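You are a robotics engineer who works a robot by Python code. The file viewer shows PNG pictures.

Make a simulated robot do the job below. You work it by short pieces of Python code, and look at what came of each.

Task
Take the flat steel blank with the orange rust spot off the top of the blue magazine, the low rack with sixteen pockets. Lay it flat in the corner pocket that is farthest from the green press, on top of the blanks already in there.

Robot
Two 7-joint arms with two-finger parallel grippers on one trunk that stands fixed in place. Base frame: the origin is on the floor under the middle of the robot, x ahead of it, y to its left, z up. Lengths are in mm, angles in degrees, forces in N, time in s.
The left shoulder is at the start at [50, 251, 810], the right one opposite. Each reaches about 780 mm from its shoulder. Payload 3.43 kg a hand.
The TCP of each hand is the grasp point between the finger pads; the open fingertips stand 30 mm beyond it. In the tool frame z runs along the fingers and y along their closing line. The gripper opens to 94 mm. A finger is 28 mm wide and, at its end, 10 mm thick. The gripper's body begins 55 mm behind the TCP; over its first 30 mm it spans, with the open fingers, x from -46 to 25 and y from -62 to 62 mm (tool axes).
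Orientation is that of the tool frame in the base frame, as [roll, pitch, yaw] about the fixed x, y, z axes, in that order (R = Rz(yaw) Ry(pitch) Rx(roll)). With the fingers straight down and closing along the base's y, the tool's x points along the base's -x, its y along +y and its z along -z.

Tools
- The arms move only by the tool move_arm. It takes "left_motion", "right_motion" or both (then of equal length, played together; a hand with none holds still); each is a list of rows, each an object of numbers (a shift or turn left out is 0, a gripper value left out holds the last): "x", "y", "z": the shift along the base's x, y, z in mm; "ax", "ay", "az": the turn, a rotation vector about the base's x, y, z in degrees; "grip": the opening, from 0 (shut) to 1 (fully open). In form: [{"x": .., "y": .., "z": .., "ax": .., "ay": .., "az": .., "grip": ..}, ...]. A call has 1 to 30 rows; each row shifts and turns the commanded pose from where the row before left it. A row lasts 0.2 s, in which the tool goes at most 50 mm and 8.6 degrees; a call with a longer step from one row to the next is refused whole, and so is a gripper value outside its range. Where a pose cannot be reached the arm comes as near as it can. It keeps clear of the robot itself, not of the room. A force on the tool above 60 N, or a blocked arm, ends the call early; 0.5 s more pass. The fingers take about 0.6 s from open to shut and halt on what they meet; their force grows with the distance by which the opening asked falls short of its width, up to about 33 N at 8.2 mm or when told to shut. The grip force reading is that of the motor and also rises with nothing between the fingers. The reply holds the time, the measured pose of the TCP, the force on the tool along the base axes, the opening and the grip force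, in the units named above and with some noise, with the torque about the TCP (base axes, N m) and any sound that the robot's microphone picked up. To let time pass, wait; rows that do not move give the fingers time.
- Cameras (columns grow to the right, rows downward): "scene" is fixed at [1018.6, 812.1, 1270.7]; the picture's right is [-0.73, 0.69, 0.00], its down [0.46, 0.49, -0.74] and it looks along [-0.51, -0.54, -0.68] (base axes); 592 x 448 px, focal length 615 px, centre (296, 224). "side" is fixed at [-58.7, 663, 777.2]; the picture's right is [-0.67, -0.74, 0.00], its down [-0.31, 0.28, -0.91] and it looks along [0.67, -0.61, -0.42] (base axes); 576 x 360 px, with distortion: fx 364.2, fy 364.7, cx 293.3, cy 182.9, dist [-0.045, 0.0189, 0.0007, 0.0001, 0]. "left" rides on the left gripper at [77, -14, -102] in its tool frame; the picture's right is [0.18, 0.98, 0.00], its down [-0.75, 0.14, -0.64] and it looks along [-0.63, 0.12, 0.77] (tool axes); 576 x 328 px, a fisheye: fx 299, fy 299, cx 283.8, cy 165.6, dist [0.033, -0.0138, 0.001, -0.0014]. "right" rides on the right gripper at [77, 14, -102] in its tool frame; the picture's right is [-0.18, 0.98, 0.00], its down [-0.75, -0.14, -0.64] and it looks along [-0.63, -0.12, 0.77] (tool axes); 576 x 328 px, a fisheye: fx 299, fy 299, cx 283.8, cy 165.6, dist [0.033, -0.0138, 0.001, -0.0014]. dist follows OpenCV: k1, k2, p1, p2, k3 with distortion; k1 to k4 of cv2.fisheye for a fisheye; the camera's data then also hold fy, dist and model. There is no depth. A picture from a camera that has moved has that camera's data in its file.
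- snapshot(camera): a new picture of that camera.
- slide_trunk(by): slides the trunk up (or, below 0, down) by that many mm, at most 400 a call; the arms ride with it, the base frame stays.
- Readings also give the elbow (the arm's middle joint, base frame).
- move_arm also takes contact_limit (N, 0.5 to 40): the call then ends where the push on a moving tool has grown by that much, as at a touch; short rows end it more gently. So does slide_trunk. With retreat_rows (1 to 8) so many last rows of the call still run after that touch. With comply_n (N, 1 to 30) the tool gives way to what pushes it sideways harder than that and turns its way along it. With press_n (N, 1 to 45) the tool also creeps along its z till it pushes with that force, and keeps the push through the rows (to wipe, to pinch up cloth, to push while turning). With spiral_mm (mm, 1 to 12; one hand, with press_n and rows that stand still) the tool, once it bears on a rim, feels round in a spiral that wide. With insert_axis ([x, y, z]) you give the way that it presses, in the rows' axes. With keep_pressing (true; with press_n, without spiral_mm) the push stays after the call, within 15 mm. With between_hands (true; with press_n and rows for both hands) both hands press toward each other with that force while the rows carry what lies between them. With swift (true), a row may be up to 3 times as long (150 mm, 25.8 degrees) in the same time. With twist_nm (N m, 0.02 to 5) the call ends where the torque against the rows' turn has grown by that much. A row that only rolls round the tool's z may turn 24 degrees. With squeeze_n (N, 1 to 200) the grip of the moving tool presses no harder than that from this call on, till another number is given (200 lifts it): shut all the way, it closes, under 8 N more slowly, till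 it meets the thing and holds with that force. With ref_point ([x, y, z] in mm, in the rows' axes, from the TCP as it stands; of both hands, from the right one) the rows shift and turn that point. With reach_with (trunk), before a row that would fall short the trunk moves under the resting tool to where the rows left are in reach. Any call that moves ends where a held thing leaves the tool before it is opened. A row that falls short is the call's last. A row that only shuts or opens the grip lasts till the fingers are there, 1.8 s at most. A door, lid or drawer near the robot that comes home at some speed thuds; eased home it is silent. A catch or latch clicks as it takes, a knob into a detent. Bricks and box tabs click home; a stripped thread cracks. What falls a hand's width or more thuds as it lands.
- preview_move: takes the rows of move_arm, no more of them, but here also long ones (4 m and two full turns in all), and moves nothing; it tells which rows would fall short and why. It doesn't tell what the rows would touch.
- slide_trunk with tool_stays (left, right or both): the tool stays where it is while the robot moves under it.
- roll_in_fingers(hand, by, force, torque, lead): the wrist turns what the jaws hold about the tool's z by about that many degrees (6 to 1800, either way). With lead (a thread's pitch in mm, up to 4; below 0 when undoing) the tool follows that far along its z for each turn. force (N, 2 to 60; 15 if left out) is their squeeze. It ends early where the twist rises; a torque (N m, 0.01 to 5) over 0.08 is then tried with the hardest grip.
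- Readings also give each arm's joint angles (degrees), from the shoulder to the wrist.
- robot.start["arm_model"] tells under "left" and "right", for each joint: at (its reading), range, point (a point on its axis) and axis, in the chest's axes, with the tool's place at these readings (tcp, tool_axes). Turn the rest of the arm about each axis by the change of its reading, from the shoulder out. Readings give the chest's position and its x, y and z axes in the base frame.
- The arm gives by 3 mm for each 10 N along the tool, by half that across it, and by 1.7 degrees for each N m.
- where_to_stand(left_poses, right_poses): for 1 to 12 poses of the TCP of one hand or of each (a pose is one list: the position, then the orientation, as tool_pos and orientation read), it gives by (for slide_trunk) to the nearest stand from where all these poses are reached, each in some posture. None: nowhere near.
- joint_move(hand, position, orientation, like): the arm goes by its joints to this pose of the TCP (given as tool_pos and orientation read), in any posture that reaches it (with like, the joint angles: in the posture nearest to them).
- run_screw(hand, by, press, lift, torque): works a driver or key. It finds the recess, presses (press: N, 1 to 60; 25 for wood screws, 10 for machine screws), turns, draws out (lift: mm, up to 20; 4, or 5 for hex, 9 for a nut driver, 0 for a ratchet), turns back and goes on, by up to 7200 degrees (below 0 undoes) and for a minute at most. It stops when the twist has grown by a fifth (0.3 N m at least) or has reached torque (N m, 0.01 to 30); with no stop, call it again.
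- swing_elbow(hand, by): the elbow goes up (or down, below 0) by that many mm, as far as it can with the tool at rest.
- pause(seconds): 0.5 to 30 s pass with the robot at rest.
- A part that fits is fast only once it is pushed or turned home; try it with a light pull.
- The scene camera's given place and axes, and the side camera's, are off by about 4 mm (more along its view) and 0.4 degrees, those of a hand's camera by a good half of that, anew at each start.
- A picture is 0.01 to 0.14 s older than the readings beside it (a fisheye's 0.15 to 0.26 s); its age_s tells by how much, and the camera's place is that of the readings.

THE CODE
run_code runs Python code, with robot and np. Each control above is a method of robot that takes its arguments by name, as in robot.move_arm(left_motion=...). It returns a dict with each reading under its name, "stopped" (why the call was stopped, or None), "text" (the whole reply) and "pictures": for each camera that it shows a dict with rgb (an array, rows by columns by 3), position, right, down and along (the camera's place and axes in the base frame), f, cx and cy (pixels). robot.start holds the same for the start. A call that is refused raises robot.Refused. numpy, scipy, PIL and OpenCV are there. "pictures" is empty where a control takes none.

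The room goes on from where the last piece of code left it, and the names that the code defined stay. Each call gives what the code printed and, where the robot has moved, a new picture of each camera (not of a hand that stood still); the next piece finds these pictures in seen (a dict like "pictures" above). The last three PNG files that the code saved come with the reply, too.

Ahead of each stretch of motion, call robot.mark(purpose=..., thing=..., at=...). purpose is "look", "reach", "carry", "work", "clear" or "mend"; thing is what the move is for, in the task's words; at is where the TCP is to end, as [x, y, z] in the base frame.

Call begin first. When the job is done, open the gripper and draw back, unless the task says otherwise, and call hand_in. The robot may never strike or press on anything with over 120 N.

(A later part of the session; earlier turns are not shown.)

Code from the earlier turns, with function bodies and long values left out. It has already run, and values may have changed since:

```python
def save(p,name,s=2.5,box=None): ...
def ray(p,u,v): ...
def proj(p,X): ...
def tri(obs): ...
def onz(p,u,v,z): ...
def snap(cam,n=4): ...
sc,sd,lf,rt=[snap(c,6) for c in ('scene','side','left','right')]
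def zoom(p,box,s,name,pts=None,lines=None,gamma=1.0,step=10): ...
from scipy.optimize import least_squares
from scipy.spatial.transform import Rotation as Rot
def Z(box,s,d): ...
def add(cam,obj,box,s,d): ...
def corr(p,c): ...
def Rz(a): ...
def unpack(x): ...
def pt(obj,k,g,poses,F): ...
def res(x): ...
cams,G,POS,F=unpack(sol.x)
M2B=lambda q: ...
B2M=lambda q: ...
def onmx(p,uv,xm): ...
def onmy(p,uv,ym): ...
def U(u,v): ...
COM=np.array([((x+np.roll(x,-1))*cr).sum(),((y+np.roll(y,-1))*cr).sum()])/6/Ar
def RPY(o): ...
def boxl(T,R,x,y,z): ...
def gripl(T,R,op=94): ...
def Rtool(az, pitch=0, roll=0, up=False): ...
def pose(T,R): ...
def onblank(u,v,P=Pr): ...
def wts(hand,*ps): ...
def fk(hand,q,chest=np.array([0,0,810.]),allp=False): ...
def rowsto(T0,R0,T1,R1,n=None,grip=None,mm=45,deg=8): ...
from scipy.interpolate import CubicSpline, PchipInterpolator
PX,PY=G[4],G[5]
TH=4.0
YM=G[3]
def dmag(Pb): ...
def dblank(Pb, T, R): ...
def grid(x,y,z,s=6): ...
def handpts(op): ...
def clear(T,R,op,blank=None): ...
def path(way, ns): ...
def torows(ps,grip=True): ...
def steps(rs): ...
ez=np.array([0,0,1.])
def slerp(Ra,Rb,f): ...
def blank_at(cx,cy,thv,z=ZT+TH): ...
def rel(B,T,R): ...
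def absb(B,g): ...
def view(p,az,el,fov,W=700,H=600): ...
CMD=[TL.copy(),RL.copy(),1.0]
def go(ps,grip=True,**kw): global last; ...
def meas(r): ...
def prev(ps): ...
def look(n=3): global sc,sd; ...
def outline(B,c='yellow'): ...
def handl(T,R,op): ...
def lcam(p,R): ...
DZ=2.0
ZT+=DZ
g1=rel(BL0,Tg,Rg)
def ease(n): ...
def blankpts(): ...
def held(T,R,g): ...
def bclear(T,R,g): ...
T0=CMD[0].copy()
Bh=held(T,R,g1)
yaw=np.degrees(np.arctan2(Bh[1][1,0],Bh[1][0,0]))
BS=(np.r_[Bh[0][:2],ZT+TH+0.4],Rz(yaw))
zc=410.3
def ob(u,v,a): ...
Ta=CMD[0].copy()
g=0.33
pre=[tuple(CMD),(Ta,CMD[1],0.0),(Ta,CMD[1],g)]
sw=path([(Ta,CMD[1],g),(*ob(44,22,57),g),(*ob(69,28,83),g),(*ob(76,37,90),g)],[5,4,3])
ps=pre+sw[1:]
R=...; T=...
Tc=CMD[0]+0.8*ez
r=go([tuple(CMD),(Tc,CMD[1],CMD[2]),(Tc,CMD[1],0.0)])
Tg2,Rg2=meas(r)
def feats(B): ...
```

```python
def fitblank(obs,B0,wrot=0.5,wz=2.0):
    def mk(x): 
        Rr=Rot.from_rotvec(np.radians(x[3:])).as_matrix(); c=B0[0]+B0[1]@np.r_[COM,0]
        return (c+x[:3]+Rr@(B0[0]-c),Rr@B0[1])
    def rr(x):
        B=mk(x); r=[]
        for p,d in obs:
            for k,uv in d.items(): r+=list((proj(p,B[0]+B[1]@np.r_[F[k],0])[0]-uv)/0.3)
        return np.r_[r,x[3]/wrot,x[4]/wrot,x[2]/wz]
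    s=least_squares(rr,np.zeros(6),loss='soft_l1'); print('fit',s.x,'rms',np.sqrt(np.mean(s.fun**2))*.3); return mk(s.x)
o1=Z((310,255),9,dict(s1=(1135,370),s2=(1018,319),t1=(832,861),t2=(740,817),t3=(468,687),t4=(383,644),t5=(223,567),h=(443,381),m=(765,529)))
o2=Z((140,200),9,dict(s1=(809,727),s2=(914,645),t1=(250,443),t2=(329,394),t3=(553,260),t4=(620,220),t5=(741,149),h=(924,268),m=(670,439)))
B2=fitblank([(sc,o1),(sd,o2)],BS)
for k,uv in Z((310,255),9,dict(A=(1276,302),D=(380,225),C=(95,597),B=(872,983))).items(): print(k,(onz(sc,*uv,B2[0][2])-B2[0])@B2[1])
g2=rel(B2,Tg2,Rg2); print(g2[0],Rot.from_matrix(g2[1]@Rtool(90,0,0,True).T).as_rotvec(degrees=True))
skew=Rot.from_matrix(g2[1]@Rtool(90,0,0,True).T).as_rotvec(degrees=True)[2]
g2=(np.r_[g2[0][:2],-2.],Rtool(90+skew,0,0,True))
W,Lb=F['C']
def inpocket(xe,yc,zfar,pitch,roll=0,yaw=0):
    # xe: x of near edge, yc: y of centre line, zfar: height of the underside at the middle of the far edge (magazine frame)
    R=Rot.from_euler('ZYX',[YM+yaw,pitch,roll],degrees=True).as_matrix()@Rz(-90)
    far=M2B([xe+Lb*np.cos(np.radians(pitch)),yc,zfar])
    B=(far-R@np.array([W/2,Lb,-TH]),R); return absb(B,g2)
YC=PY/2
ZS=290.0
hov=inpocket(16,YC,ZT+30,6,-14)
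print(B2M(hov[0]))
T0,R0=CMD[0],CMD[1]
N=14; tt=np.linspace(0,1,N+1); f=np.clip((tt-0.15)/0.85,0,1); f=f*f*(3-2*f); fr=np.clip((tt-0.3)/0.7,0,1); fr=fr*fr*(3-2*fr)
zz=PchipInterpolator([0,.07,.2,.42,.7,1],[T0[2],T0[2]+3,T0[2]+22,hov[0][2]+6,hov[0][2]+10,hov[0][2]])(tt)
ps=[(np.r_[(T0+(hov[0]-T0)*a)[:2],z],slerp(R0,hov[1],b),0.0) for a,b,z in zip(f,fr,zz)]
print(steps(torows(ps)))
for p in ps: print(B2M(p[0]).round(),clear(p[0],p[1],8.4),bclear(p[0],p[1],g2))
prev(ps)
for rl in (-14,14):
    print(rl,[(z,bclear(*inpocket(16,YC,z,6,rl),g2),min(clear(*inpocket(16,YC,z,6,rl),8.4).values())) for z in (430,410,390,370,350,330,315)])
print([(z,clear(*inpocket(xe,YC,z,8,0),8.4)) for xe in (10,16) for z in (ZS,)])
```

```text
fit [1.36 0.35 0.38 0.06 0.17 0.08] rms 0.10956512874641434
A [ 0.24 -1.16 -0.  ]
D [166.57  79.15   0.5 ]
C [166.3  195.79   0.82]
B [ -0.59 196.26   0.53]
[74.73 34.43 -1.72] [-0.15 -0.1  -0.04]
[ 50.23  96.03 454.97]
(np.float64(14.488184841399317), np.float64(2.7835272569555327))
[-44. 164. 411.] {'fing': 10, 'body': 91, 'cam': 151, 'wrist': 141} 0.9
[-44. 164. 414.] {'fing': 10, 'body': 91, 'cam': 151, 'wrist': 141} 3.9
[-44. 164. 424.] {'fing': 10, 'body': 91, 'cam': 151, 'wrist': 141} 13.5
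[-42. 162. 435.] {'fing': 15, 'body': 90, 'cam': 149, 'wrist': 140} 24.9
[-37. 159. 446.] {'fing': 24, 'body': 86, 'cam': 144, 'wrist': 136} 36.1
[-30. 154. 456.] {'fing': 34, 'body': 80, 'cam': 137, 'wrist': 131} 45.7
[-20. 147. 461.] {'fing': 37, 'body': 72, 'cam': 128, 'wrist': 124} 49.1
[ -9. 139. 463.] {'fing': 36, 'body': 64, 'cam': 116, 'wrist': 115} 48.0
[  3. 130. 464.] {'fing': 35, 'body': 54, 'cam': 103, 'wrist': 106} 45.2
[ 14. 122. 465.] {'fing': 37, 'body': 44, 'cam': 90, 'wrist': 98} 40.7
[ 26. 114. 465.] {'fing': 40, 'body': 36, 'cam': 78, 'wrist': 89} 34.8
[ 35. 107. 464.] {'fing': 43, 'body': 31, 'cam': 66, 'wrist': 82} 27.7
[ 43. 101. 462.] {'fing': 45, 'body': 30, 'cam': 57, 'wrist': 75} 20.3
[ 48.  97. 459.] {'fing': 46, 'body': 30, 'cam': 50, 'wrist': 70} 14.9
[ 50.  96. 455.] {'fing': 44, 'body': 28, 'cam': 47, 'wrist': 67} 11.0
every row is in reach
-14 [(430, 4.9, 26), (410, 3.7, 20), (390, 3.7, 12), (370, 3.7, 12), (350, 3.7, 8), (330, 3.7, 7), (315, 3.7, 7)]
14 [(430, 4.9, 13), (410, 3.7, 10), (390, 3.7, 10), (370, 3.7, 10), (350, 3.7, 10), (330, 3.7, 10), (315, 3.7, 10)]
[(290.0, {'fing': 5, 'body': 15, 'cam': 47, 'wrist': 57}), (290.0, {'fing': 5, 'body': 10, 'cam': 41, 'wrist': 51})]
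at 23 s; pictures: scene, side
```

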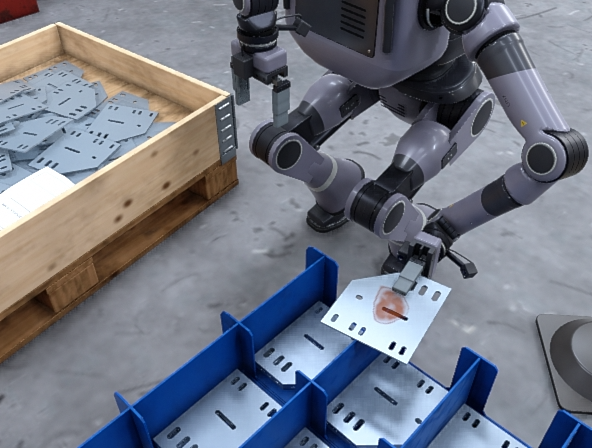

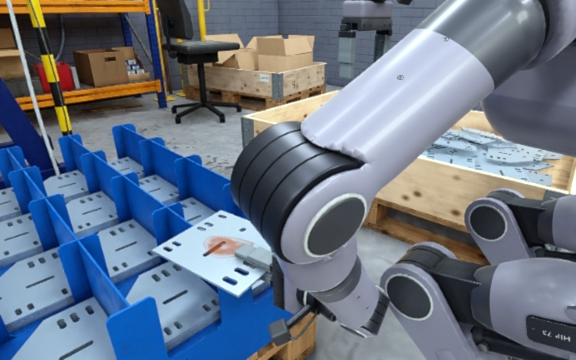

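```python
RO=14; XE=13
hov=inpocket(XE,YC,ZT+30,6,RO)
zz=PchipInterpolator([0,.07,.2,.42,.7,1],[T0[2],T0[2]+3,T0[2]+22,hov[0][2]+6,hov[0][2]+8,hov[0][2]])(tt)
ps=[(np.r_[(T0+(hov[0]-T0)*a)[:2],z],slerp(R0,hov[1],b),0.0) for a,b,z in zip(f,fr,zz)]
print([(min(clear(p[0],p[1],8.4).values()),bclear(p[0],p[1],g2)) for p in ps])
fin=inpocket(XE,YC,ZS,8,0)
ok=prev(ps+[(*inpocket(XE,YC,345,6,RO),0.),(*inpocket(XE,YC,305,8,0),0.),(*fin,0.)])
if ok:
    robot.mark(purpose='carry',thing='steel blank with the rust spot',at=fin[0].round().tolist())
    r=go(ps); look(6); T,R=meas(r); Bh=held(T,R,g2)
    rim=[([M2B([0,0,ZT]),M2B([PX,0,ZT]),M2B([PX,PY,ZT]),M2B([0,PY,ZT]),M2B([0,0,ZT])],'red')]
    zoom(sc,(240,235,410,390),8,'a.png',pts=feats(Bh),lines=rim); zoom(sd,(160,160,320,280),8,'b.png',pts=feats(Bh),lines=rim)
```

```text
[(10, 0.9), (10, 3.9), (10, 13.3), (15, 25.0), (26, 38.0), (38, 49.6), (41, 53.7), (39, 53.5), (40, 53.3), (42, 53.5), (38, 45.5), (31, 33.6), (26, 23.3), (23, 15.6), (20, 11.0)]
every row is in reach
stopped None t 26.8 T [436.6 327.5 459.1] Tm [ 48.84  96.42 459.1 ] err [1.12 1.41 0.06] [-0.02  0.01  0.11]
F [0.5, 0.4, -8.1] M [-0.02, 0.62, -0.01] op 8.3 33.2 q [39.9, 60.4, -101.4, 104.5, -58.1, -70.4, 27.9] chest [0.2, 0.3, 810.9]
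at 27 s; pictures: scene, left, side, a.png, b.png
```

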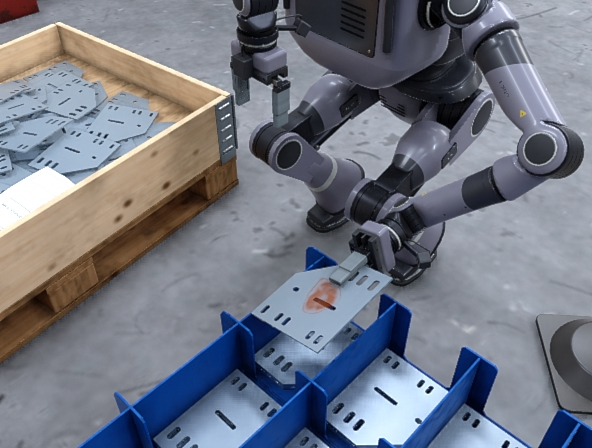

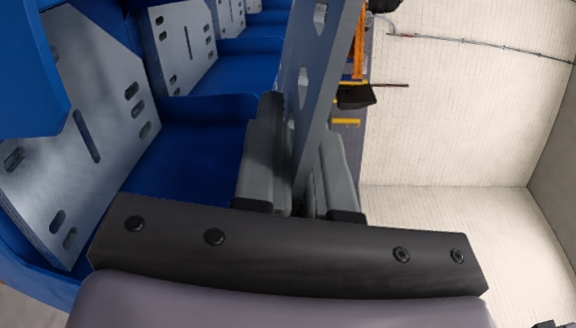

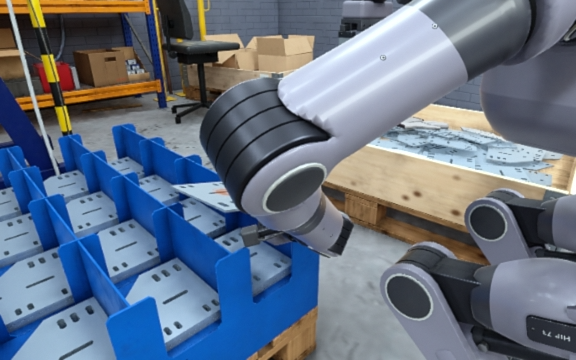

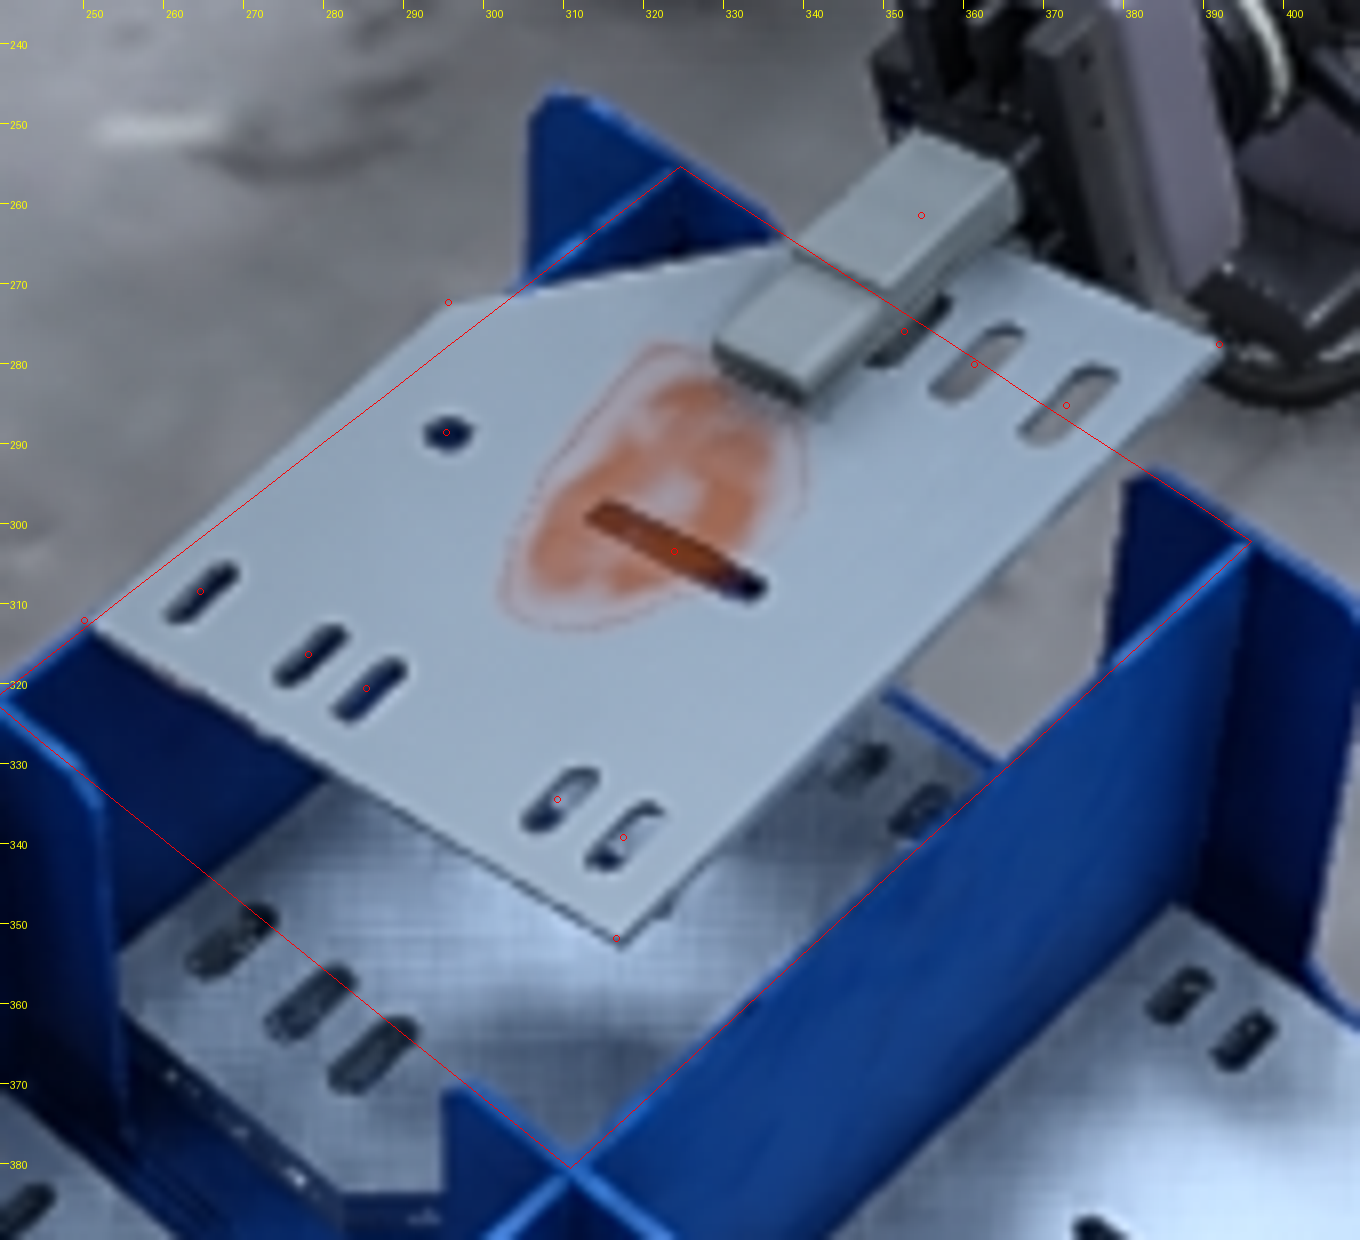

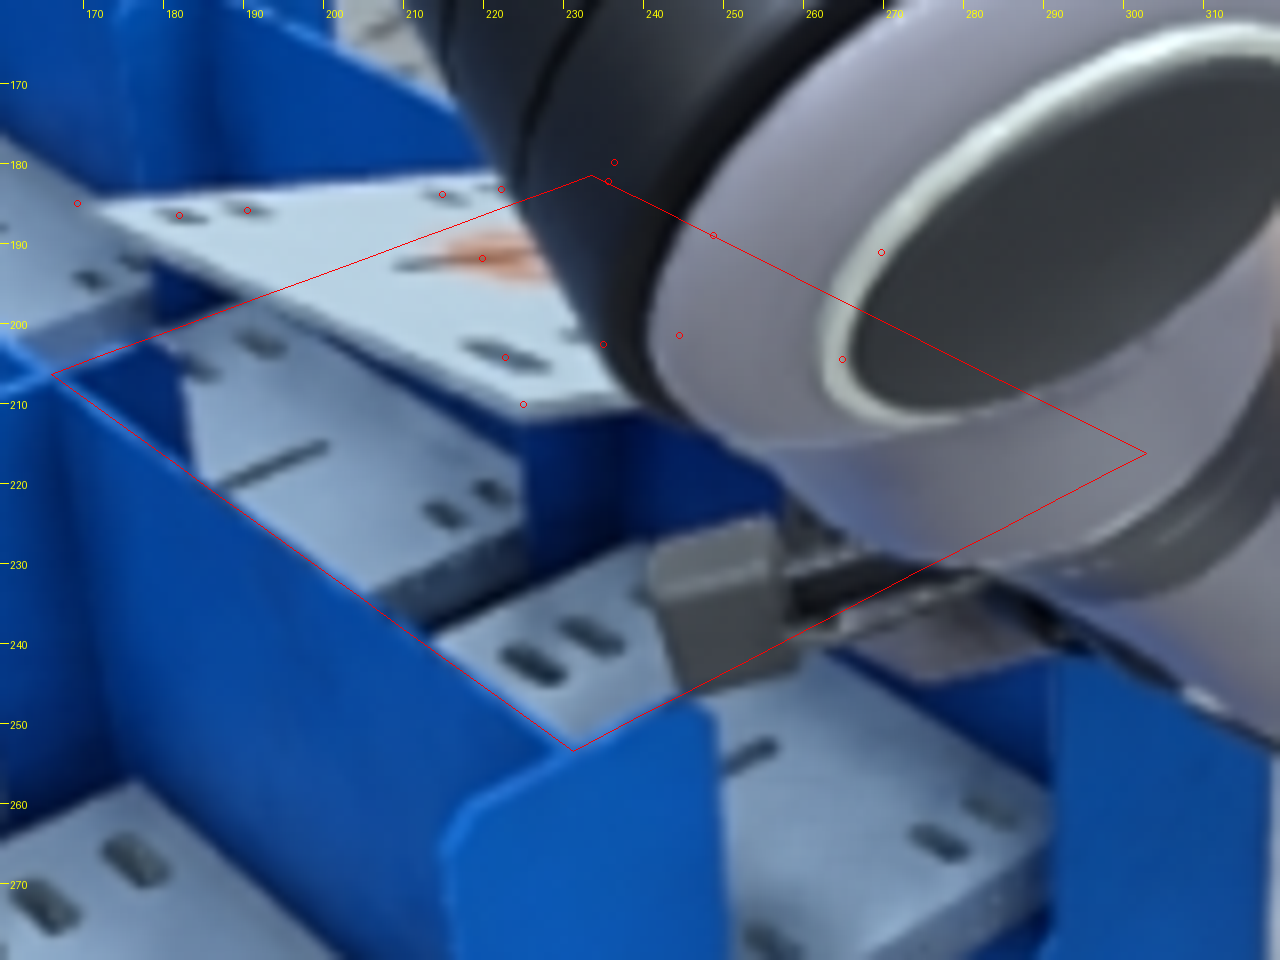

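```python
YA=YC-1.2
zs=np.r_[434,428,420,410,400,390,380,370,360,350,341,333,325,318,311,305,300,296,293,291,289.5,288.5,288.5,288.5]
rl=np.interp(zs,[303,350],[0,RO]); pt_=np.interp(zs,[303,380],[8,6])
ps=[tuple(CMD)]+[(*inpocket(XE,YA,z,p_,r_),0.0) for z,p_,r_ in zip(zs,pt_,rl)]
print(steps(torows(ps)),[(min(clear(p[0],p[1],8.4).values()),bclear(p[0],p[1],g2)) for p in ps])
if prev(ps):
    r=go(ps,contact_limit=5); print(r.get('left_mean force'))
    look(6); T,R=meas(r); Bh=held(T,R,g2)
    print(B2M(feats(Bh)[:5]))
    zoom(sc,(240,265,410,400),8,'a.png',pts=feats(Bh)); zoom(sd,(190,200,330,330),8,'b.png',pts=feats(Bh))
    lf=snap('left',4); save(lf,'c.png',2.5)
```

```text
(np.float64(10.0), np.float64(2.6910219449889925)) [(20, 11.0), (18, 6.7), (14, 3.4), (13, 2.5), (13, 2.5), (13, 2.5), (13, 2.5), (11, 2.5), (10, 2.5), (10, 2.5), (10, 2.5), (10, 1.8), (11, 1.3), (11, 1.0), (12, 0.9), (13, 0.9), (13, 0.9), (13, 1.0), (11, 1.0), (8, 1.0), (6, 1.0), (5, 0.0), (4, 0.0), (4, 0.0), (4, 0.0)]
every row is in reach
stopped None t 33.7 T [435.6 324.5 313.5] Tm [ 47.69  93.47 313.5 ] err [ 0.38 -1.11  0.61] [-0.07 -0.6  -0.28]
F [0.1, -0.1, -6.6] M [-0.01, 0.31, -0.05] op 8.3 32.9 q [28.9, 38.8, -101.7, 65.2, -66.5, -69.1, 62.0] chest [0.1, 0.3, 810.9]
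[-0.04, 0.01, -7.06]
[[ 14.18 168.38 319.79]
 [207.99 167.38 294.62]
 [207.16   1.   294.9 ]
 [ 90.71   1.6  310.02]
 [ 13.75  82.18 319.94]]
at 34 s; pictures: scene, left, side, a.png, b.png, c.png
```

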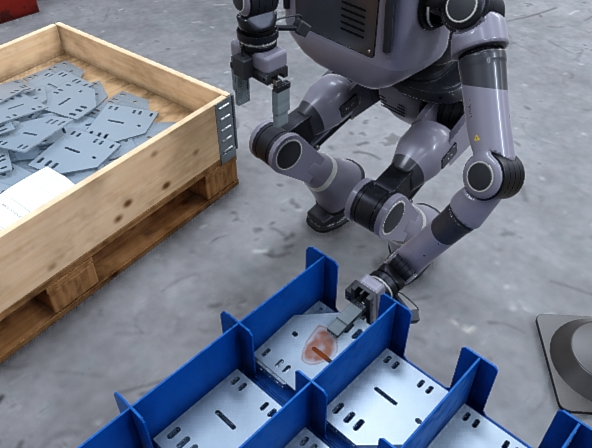

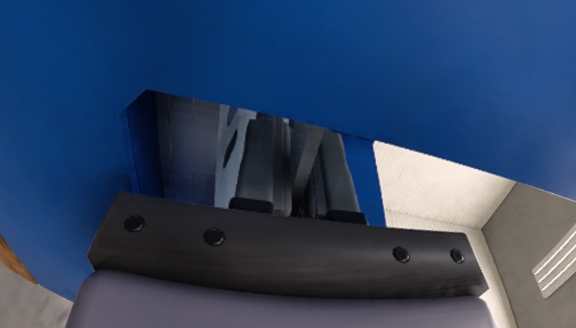

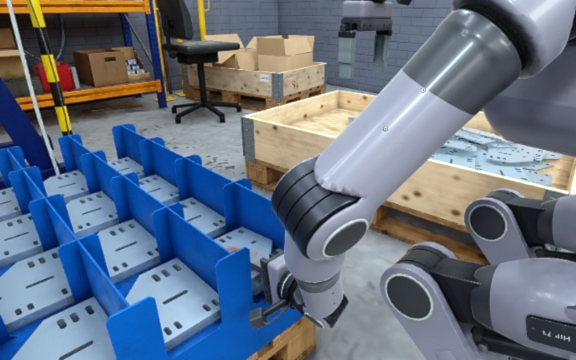

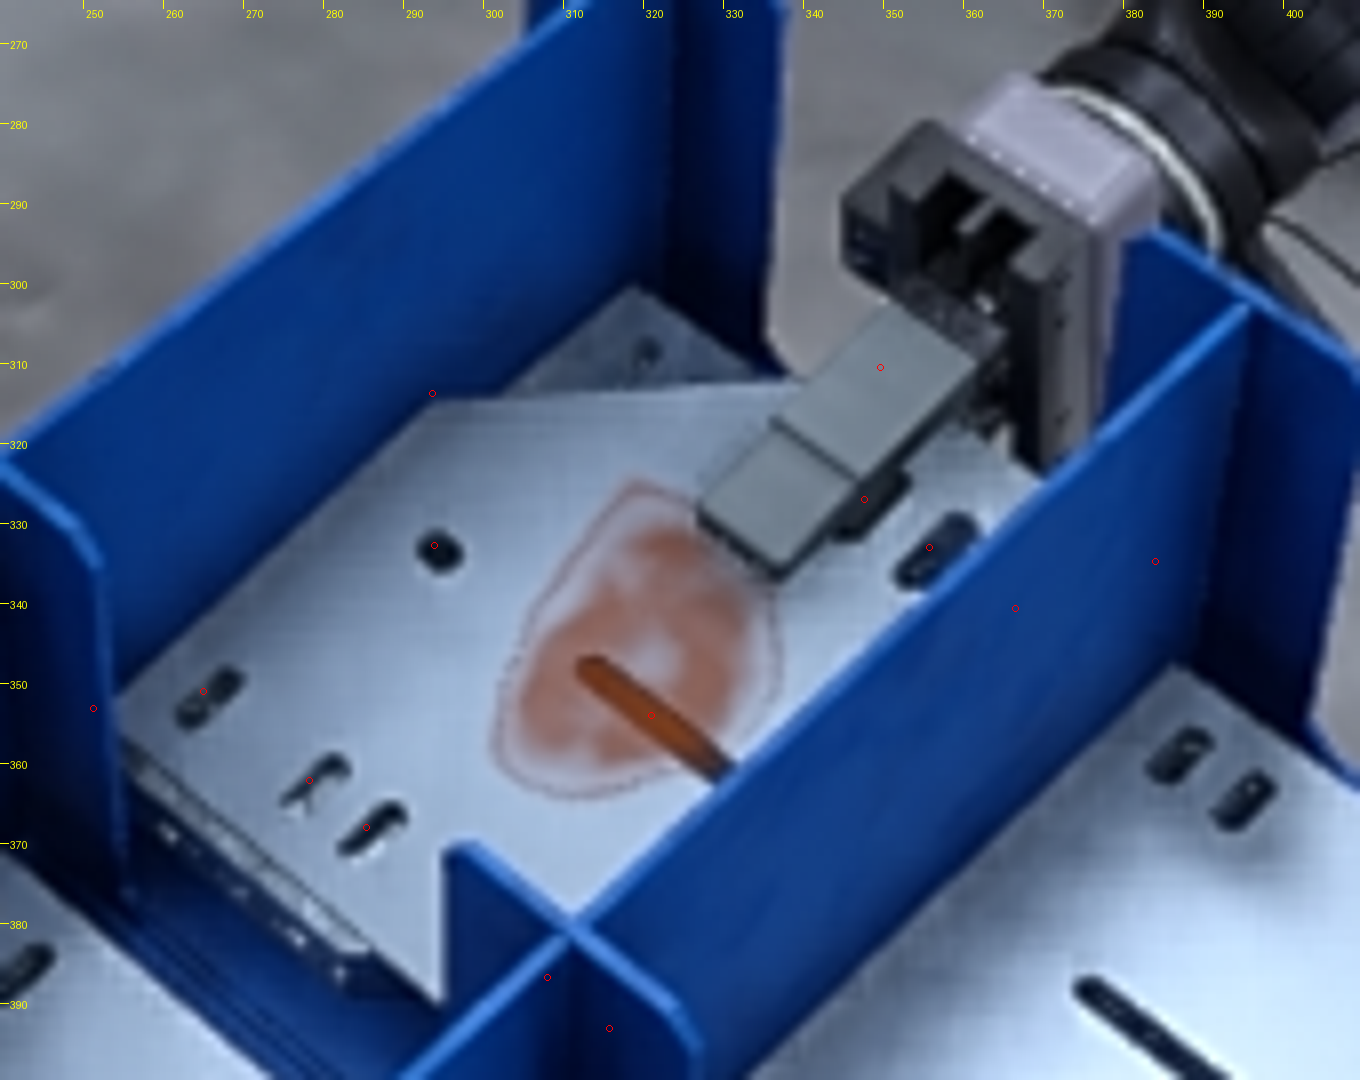

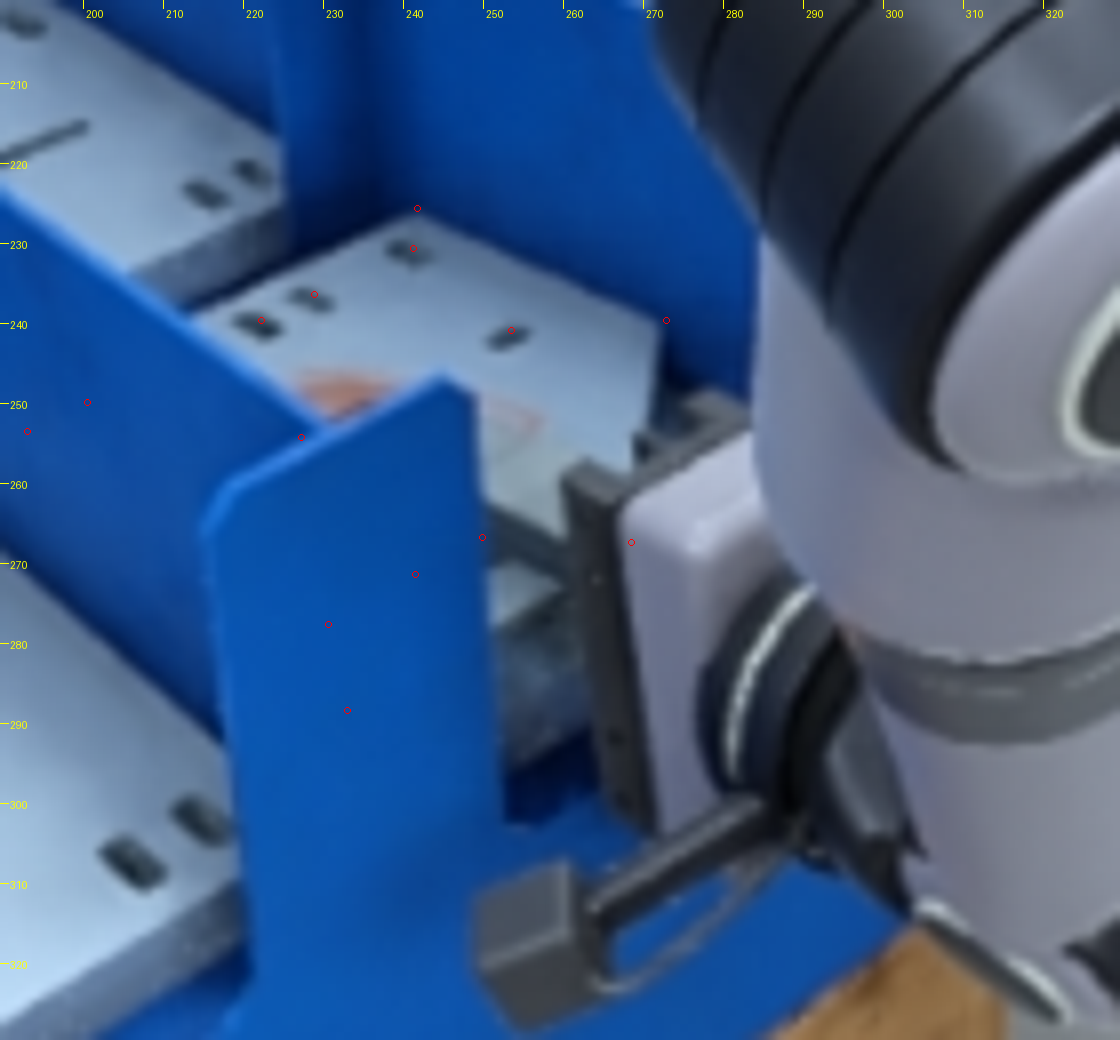

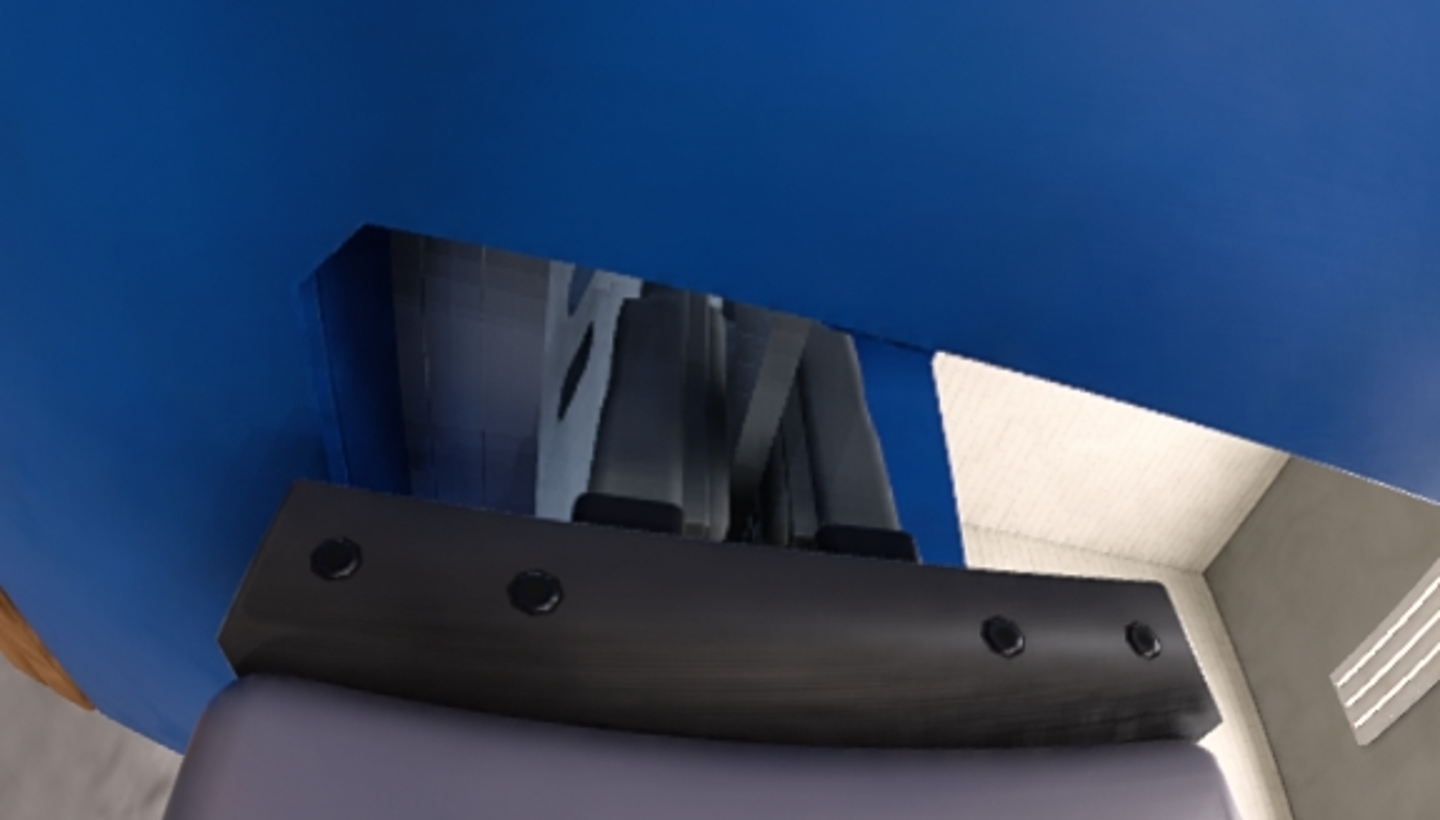

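```python
gq=15/94
Tm0=B2M(CMD[0]); print(Tm0)
y0=Tm0[1]+1.0
def mp(x,y,z,hd,ph,g): return (M2B([x,y,z]),Rtool(YM+hd,ph,0,True),g)
A0=(CMD[0]+np.array([0,0.5,2.0]),CMD[1],0.0)
pre=[tuple(CMD),A0,(A0[0],A0[1],gq)]
wd=path([(A0[0],A0[1],gq),mp(25,y0,315,-1,8,gq),mp(-5,y0+2,314.3,-5,8,gq),mp(-19,y0+3,313.8,-6,8,gq)],[5,5,4])
dn=path([wd[-1],mp(-20,y0+3,306,-6,8,gq),mp(-20.5,y0+3,298.5,-6,8,gq)],[3,3])
ps=pre+wd[1:]+dn[1:]
def fclear(T,R,op): return round(float(dmag(handpts(op)['fing']@R.T+T).min()),1)
print(len(ps),steps(torows(ps)),[(fclear(p[0],p[1],max(8.3,94*p[2])),clear(p[0],p[1],15)['body']) for p in ps])
if prev(ps):
    robot.mark(purpose='clear',thing='steel blank with the rust spot',at=ps[-1][0].round().tolist())
    r=go(ps,contact_limit=15); print(r['text'].split('trunk')[-1])
    look(6)
    zoom(sc,(240,265,410,400),8,'a.png'); zoom(sd,(190,200,330,330),8,'b.png')
    lf=snap('left',4); zoom(lf,(60,20,460,240),3,'c.png',gamma=0.6)
```

```text
[ 47.37  94.6  312.89]
23 (np.float64(6.616881536038404), np.float64(1.0199403825927569)) [(3.6, 12), (5.6, 13), (2.3, 13), (2.4, 15), (2.4, 17), (2.4, 21), (2.4, 24), (2.4, 27), (2.4, 31), (3.3, 35), (3.1, 40), (3.0, 45), (2.8, 50), (2.7, 54), (2.8, 57), (5.0, 60), (7.5, 63), (7.5, 63), (7.4, 63), (7.4, 64), (7.2, 64), (7.1, 64), (7.0, 64)]
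every row is in reach
stopped None t 40.1 T [366.3 326.4 299.1] Tm [-21.43  98.78 299.1 ] err [-0.94  0.14  0.6 ] [-0.11 -0.09  0.18]
F [-0.2, -0.6, -1.1] M [0.04, 0.01, -0.03] op 15.4 0.0 q [23.9, 41.8, -106.4, 67.6, -73.2, -75.1, 65.6] chest [-0.2, 0.1, 810.6]
 travel left (down, up): [-25.0, 407.0]
chest position: [-0.2, 0.1, 810.6]
chest axes: [[1.0, 0.0, 0.0], [0.0, 1.0, 0.0], [0.0, 0.0, 1.0]]
at 40 s; pictures: scene, left, side, a.png, b.png, c.png
```

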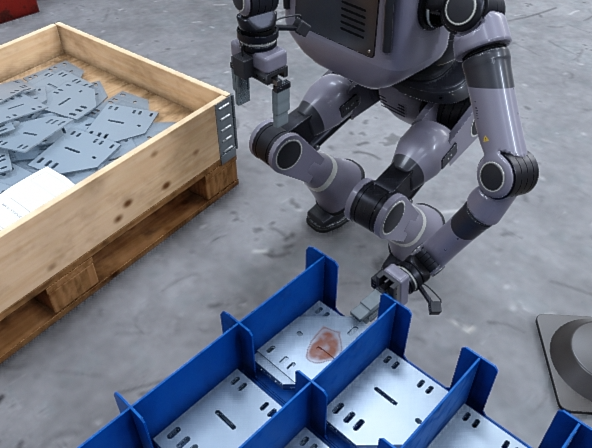

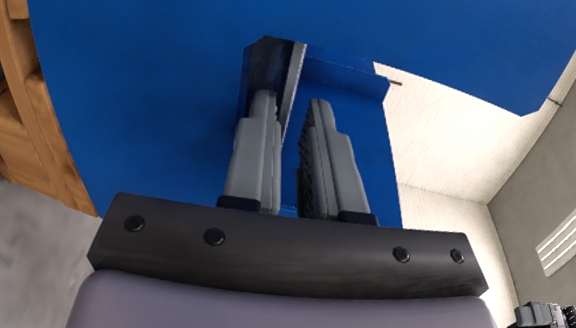

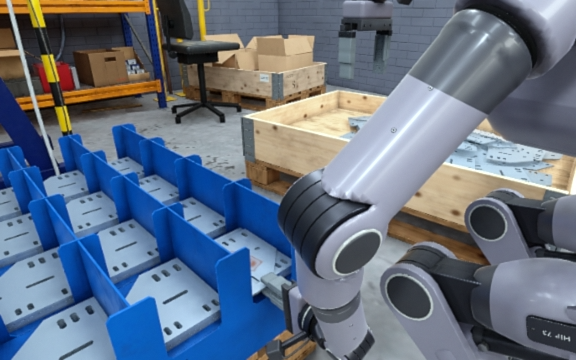

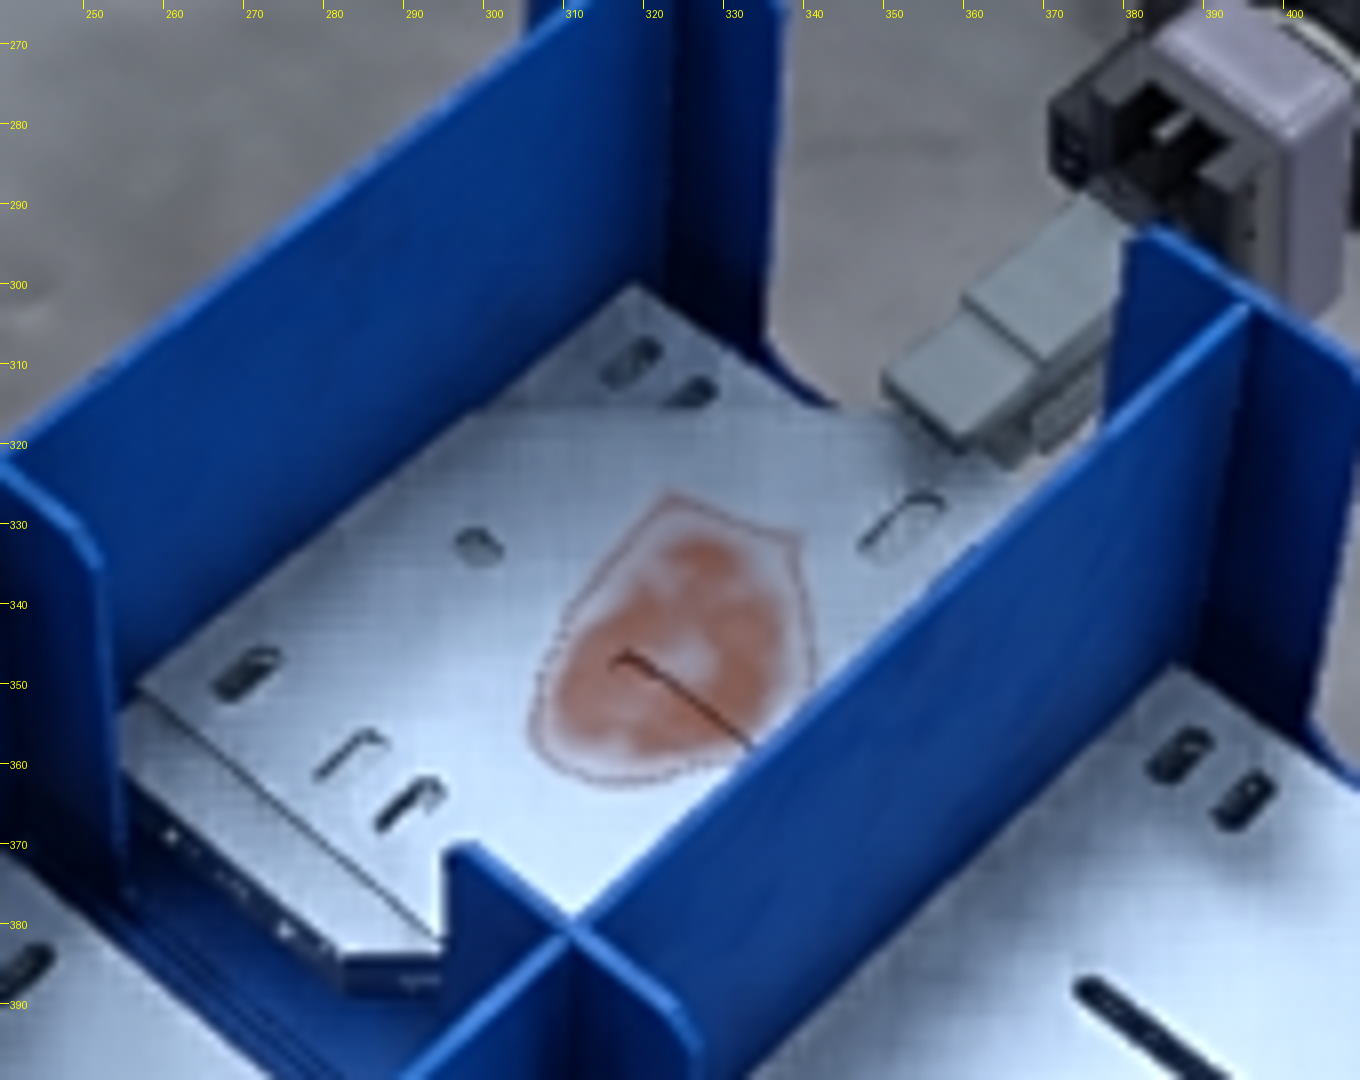

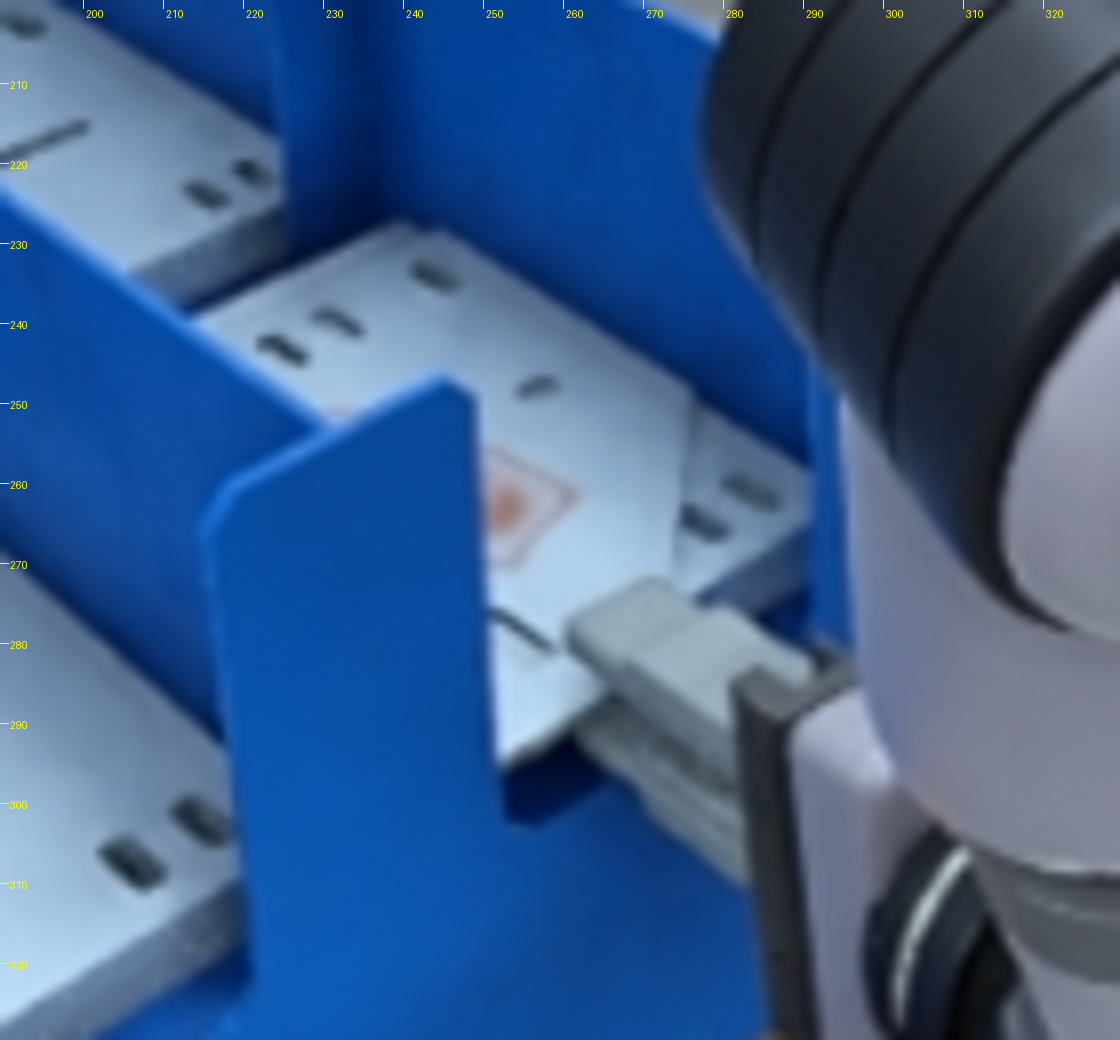

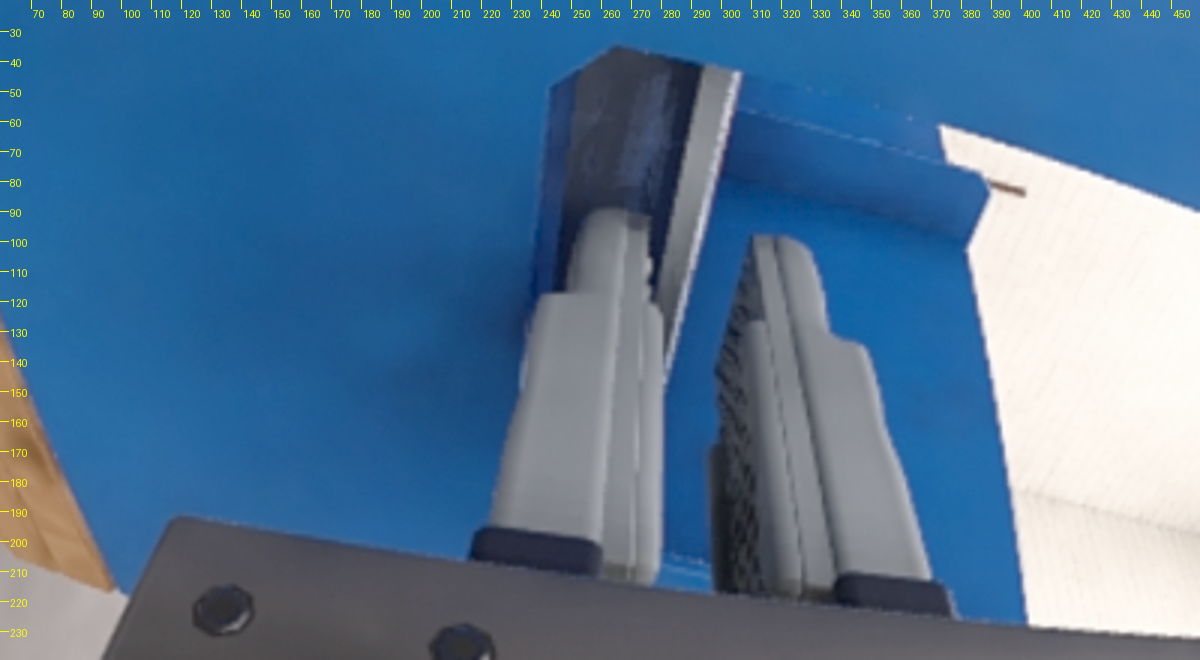

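```python
B0=held(*inpocket(2,YC,ZS,0),g2)
o1=Z((240,265),8,dict(t5=(247,674),t4=(351,757),t3=(410,806),h=(479,547),s3=(902,528),C=(138,686)))
o2=Z((190,200),8,dict(t5=(435,276),t4=(337,323),t3=(282,351),h=(537,387),C=(437,231),D=(693,388)))
B3=fitblank([(sc,o1),(sd,o2)],B0,wrot=3,wz=5)
print(B2M(feats(B3)[:5]))
print('stack corners',B2M(feats((POS['0'][:3]+DZ*ez,Rz(POS['0'][3])))[:5]))
def tipx(T,R): return B2M(np.array([[a,-15.4/2-b,30] for a in(-14,14) for b in (1,9)])@R.T+T)
print(tipx(*meas(last)))
way=[tuple(CMD),mp(-31,98.5,299.5,-6,8,gq),mp(-32,97.5,308,-6,8,gq),mp(-24,96,308.3,-4,7,gq),mp(-12.5,94,307.5,-1,6,gq)]
ps=path(way,[2,2,2,4])
for p in ps: print(tipx(p[0],p[1])[:,[0,2]].ravel().round(1),fclear(p[0],p[1],15.4))
prev(ps)
```

```text
fit [-2.04 -0.64  0.5   0.06  0.29 -0.51] rms 0.16340103956561325
[[  0.63 170.93 295.13]
 [196.05 169.18 294.14]
 [194.56   2.81 293.93]
 [ 77.13   3.86 294.52]
 [ -0.15  84.73 295.02]]
stack corners [[212.17   3.71 290.09]
 [ 16.74   2.78 290.09]
 [ 15.94 169.15 290.09]
 [133.37 169.72 290.09]
 [211.76  89.92 290.09]]
[[  5.52  81.94 286.38]
 [  4.43  82.03 278.46]
 [  8.36 109.79 286.33]
 [  7.27 109.89 278.41]]
[  6.4 285.7   5.3 277.8   9.3 285.7   8.2 277.8] 6.8
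[ -0.6 286.   -1.7 278.1   2.4 286.    1.3 278.1] 7.1
[ -4.1 286.7  -5.2 278.8  -1.2 286.7  -2.3 278.8] 7.8
[ -4.8 291.1  -5.9 283.2  -1.9 291.1  -3.  283.2] 12.3
[ -5.1 295.2  -6.2 287.3  -2.2 295.2  -3.3 287.3] 16.4
[ -1.7 295.6  -2.7 287.7   0.9 295.6  -0.2 287.7] 16.4
[  3.7 296.    2.7 288.1   5.6 296.    4.7 288.1] 11.7
[  7.3 296.1   6.4 288.2   8.8 296.1   7.9 288.2] 8.6
[ 10.6 296.1   9.8 288.2  11.8 296.1  10.9 288.2] 5.8
[ 13.6 296.   12.8 288.1  14.4 296.   13.6 288.1] 3.2
[ 16.2 295.7  15.3 287.8  16.7 295.7  15.8 287.8] 1.0
every row is in reach
at 40 s; pictures: scene, side
```

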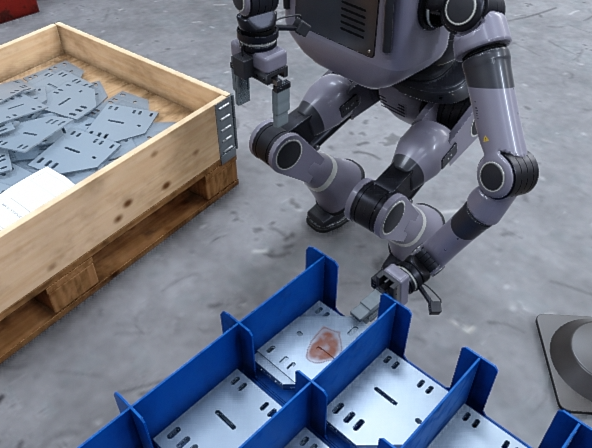

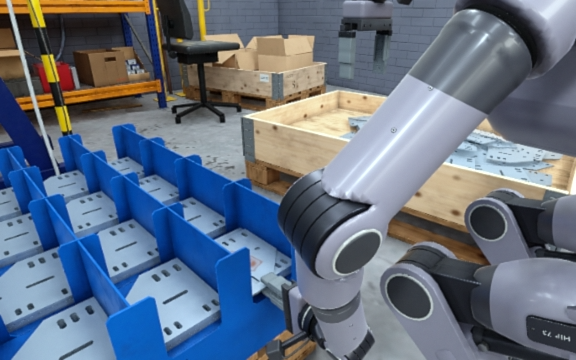

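```python
way=[tuple(CMD),mp(-34.5,99,299,-7,8,gq),mp(-35,98,308,-7,8,gq),mp(-25,96,308.3,-4,7,gq),mp(-14,94,307.5,-1,6,gq)]
ps=path(way,[2,2,2,4])
if prev(ps):
    robot.mark(purpose='work',thing='steel blank with the rust spot, flush on the stack',at=ps[-1][0].round().tolist())
    r=go(ps,contact_limit=12)
    look(6)
    zoom(sc,(240,265,410,400),8,'a.png'); zoom(sd,(190,200,330,330),8,'b.png')
    lf=snap('left',4); zoom(lf,(60,20,460,240),3,'c.png',gamma=0.6)
```

```text
every row is in reach
stopped None t 42.6 T [372.9 321.3 307.4] Tm [-15.09  93.36 307.4 ] err [-1.06 -0.69 -0.1 ] [-0.1  -0.    0.08]
F [-2.2, -1.0, 1.1] M [-0.01, -0.02, -0.02] op 15.1 0.0 q [23.9, 40.6, -105.0, 69.2, -69.1, -78.3, 62.2] chest [-0.2, 0.1, 810.8]
at 43 s; pictures: scene, left, side, a.png, b.png, c.png
```

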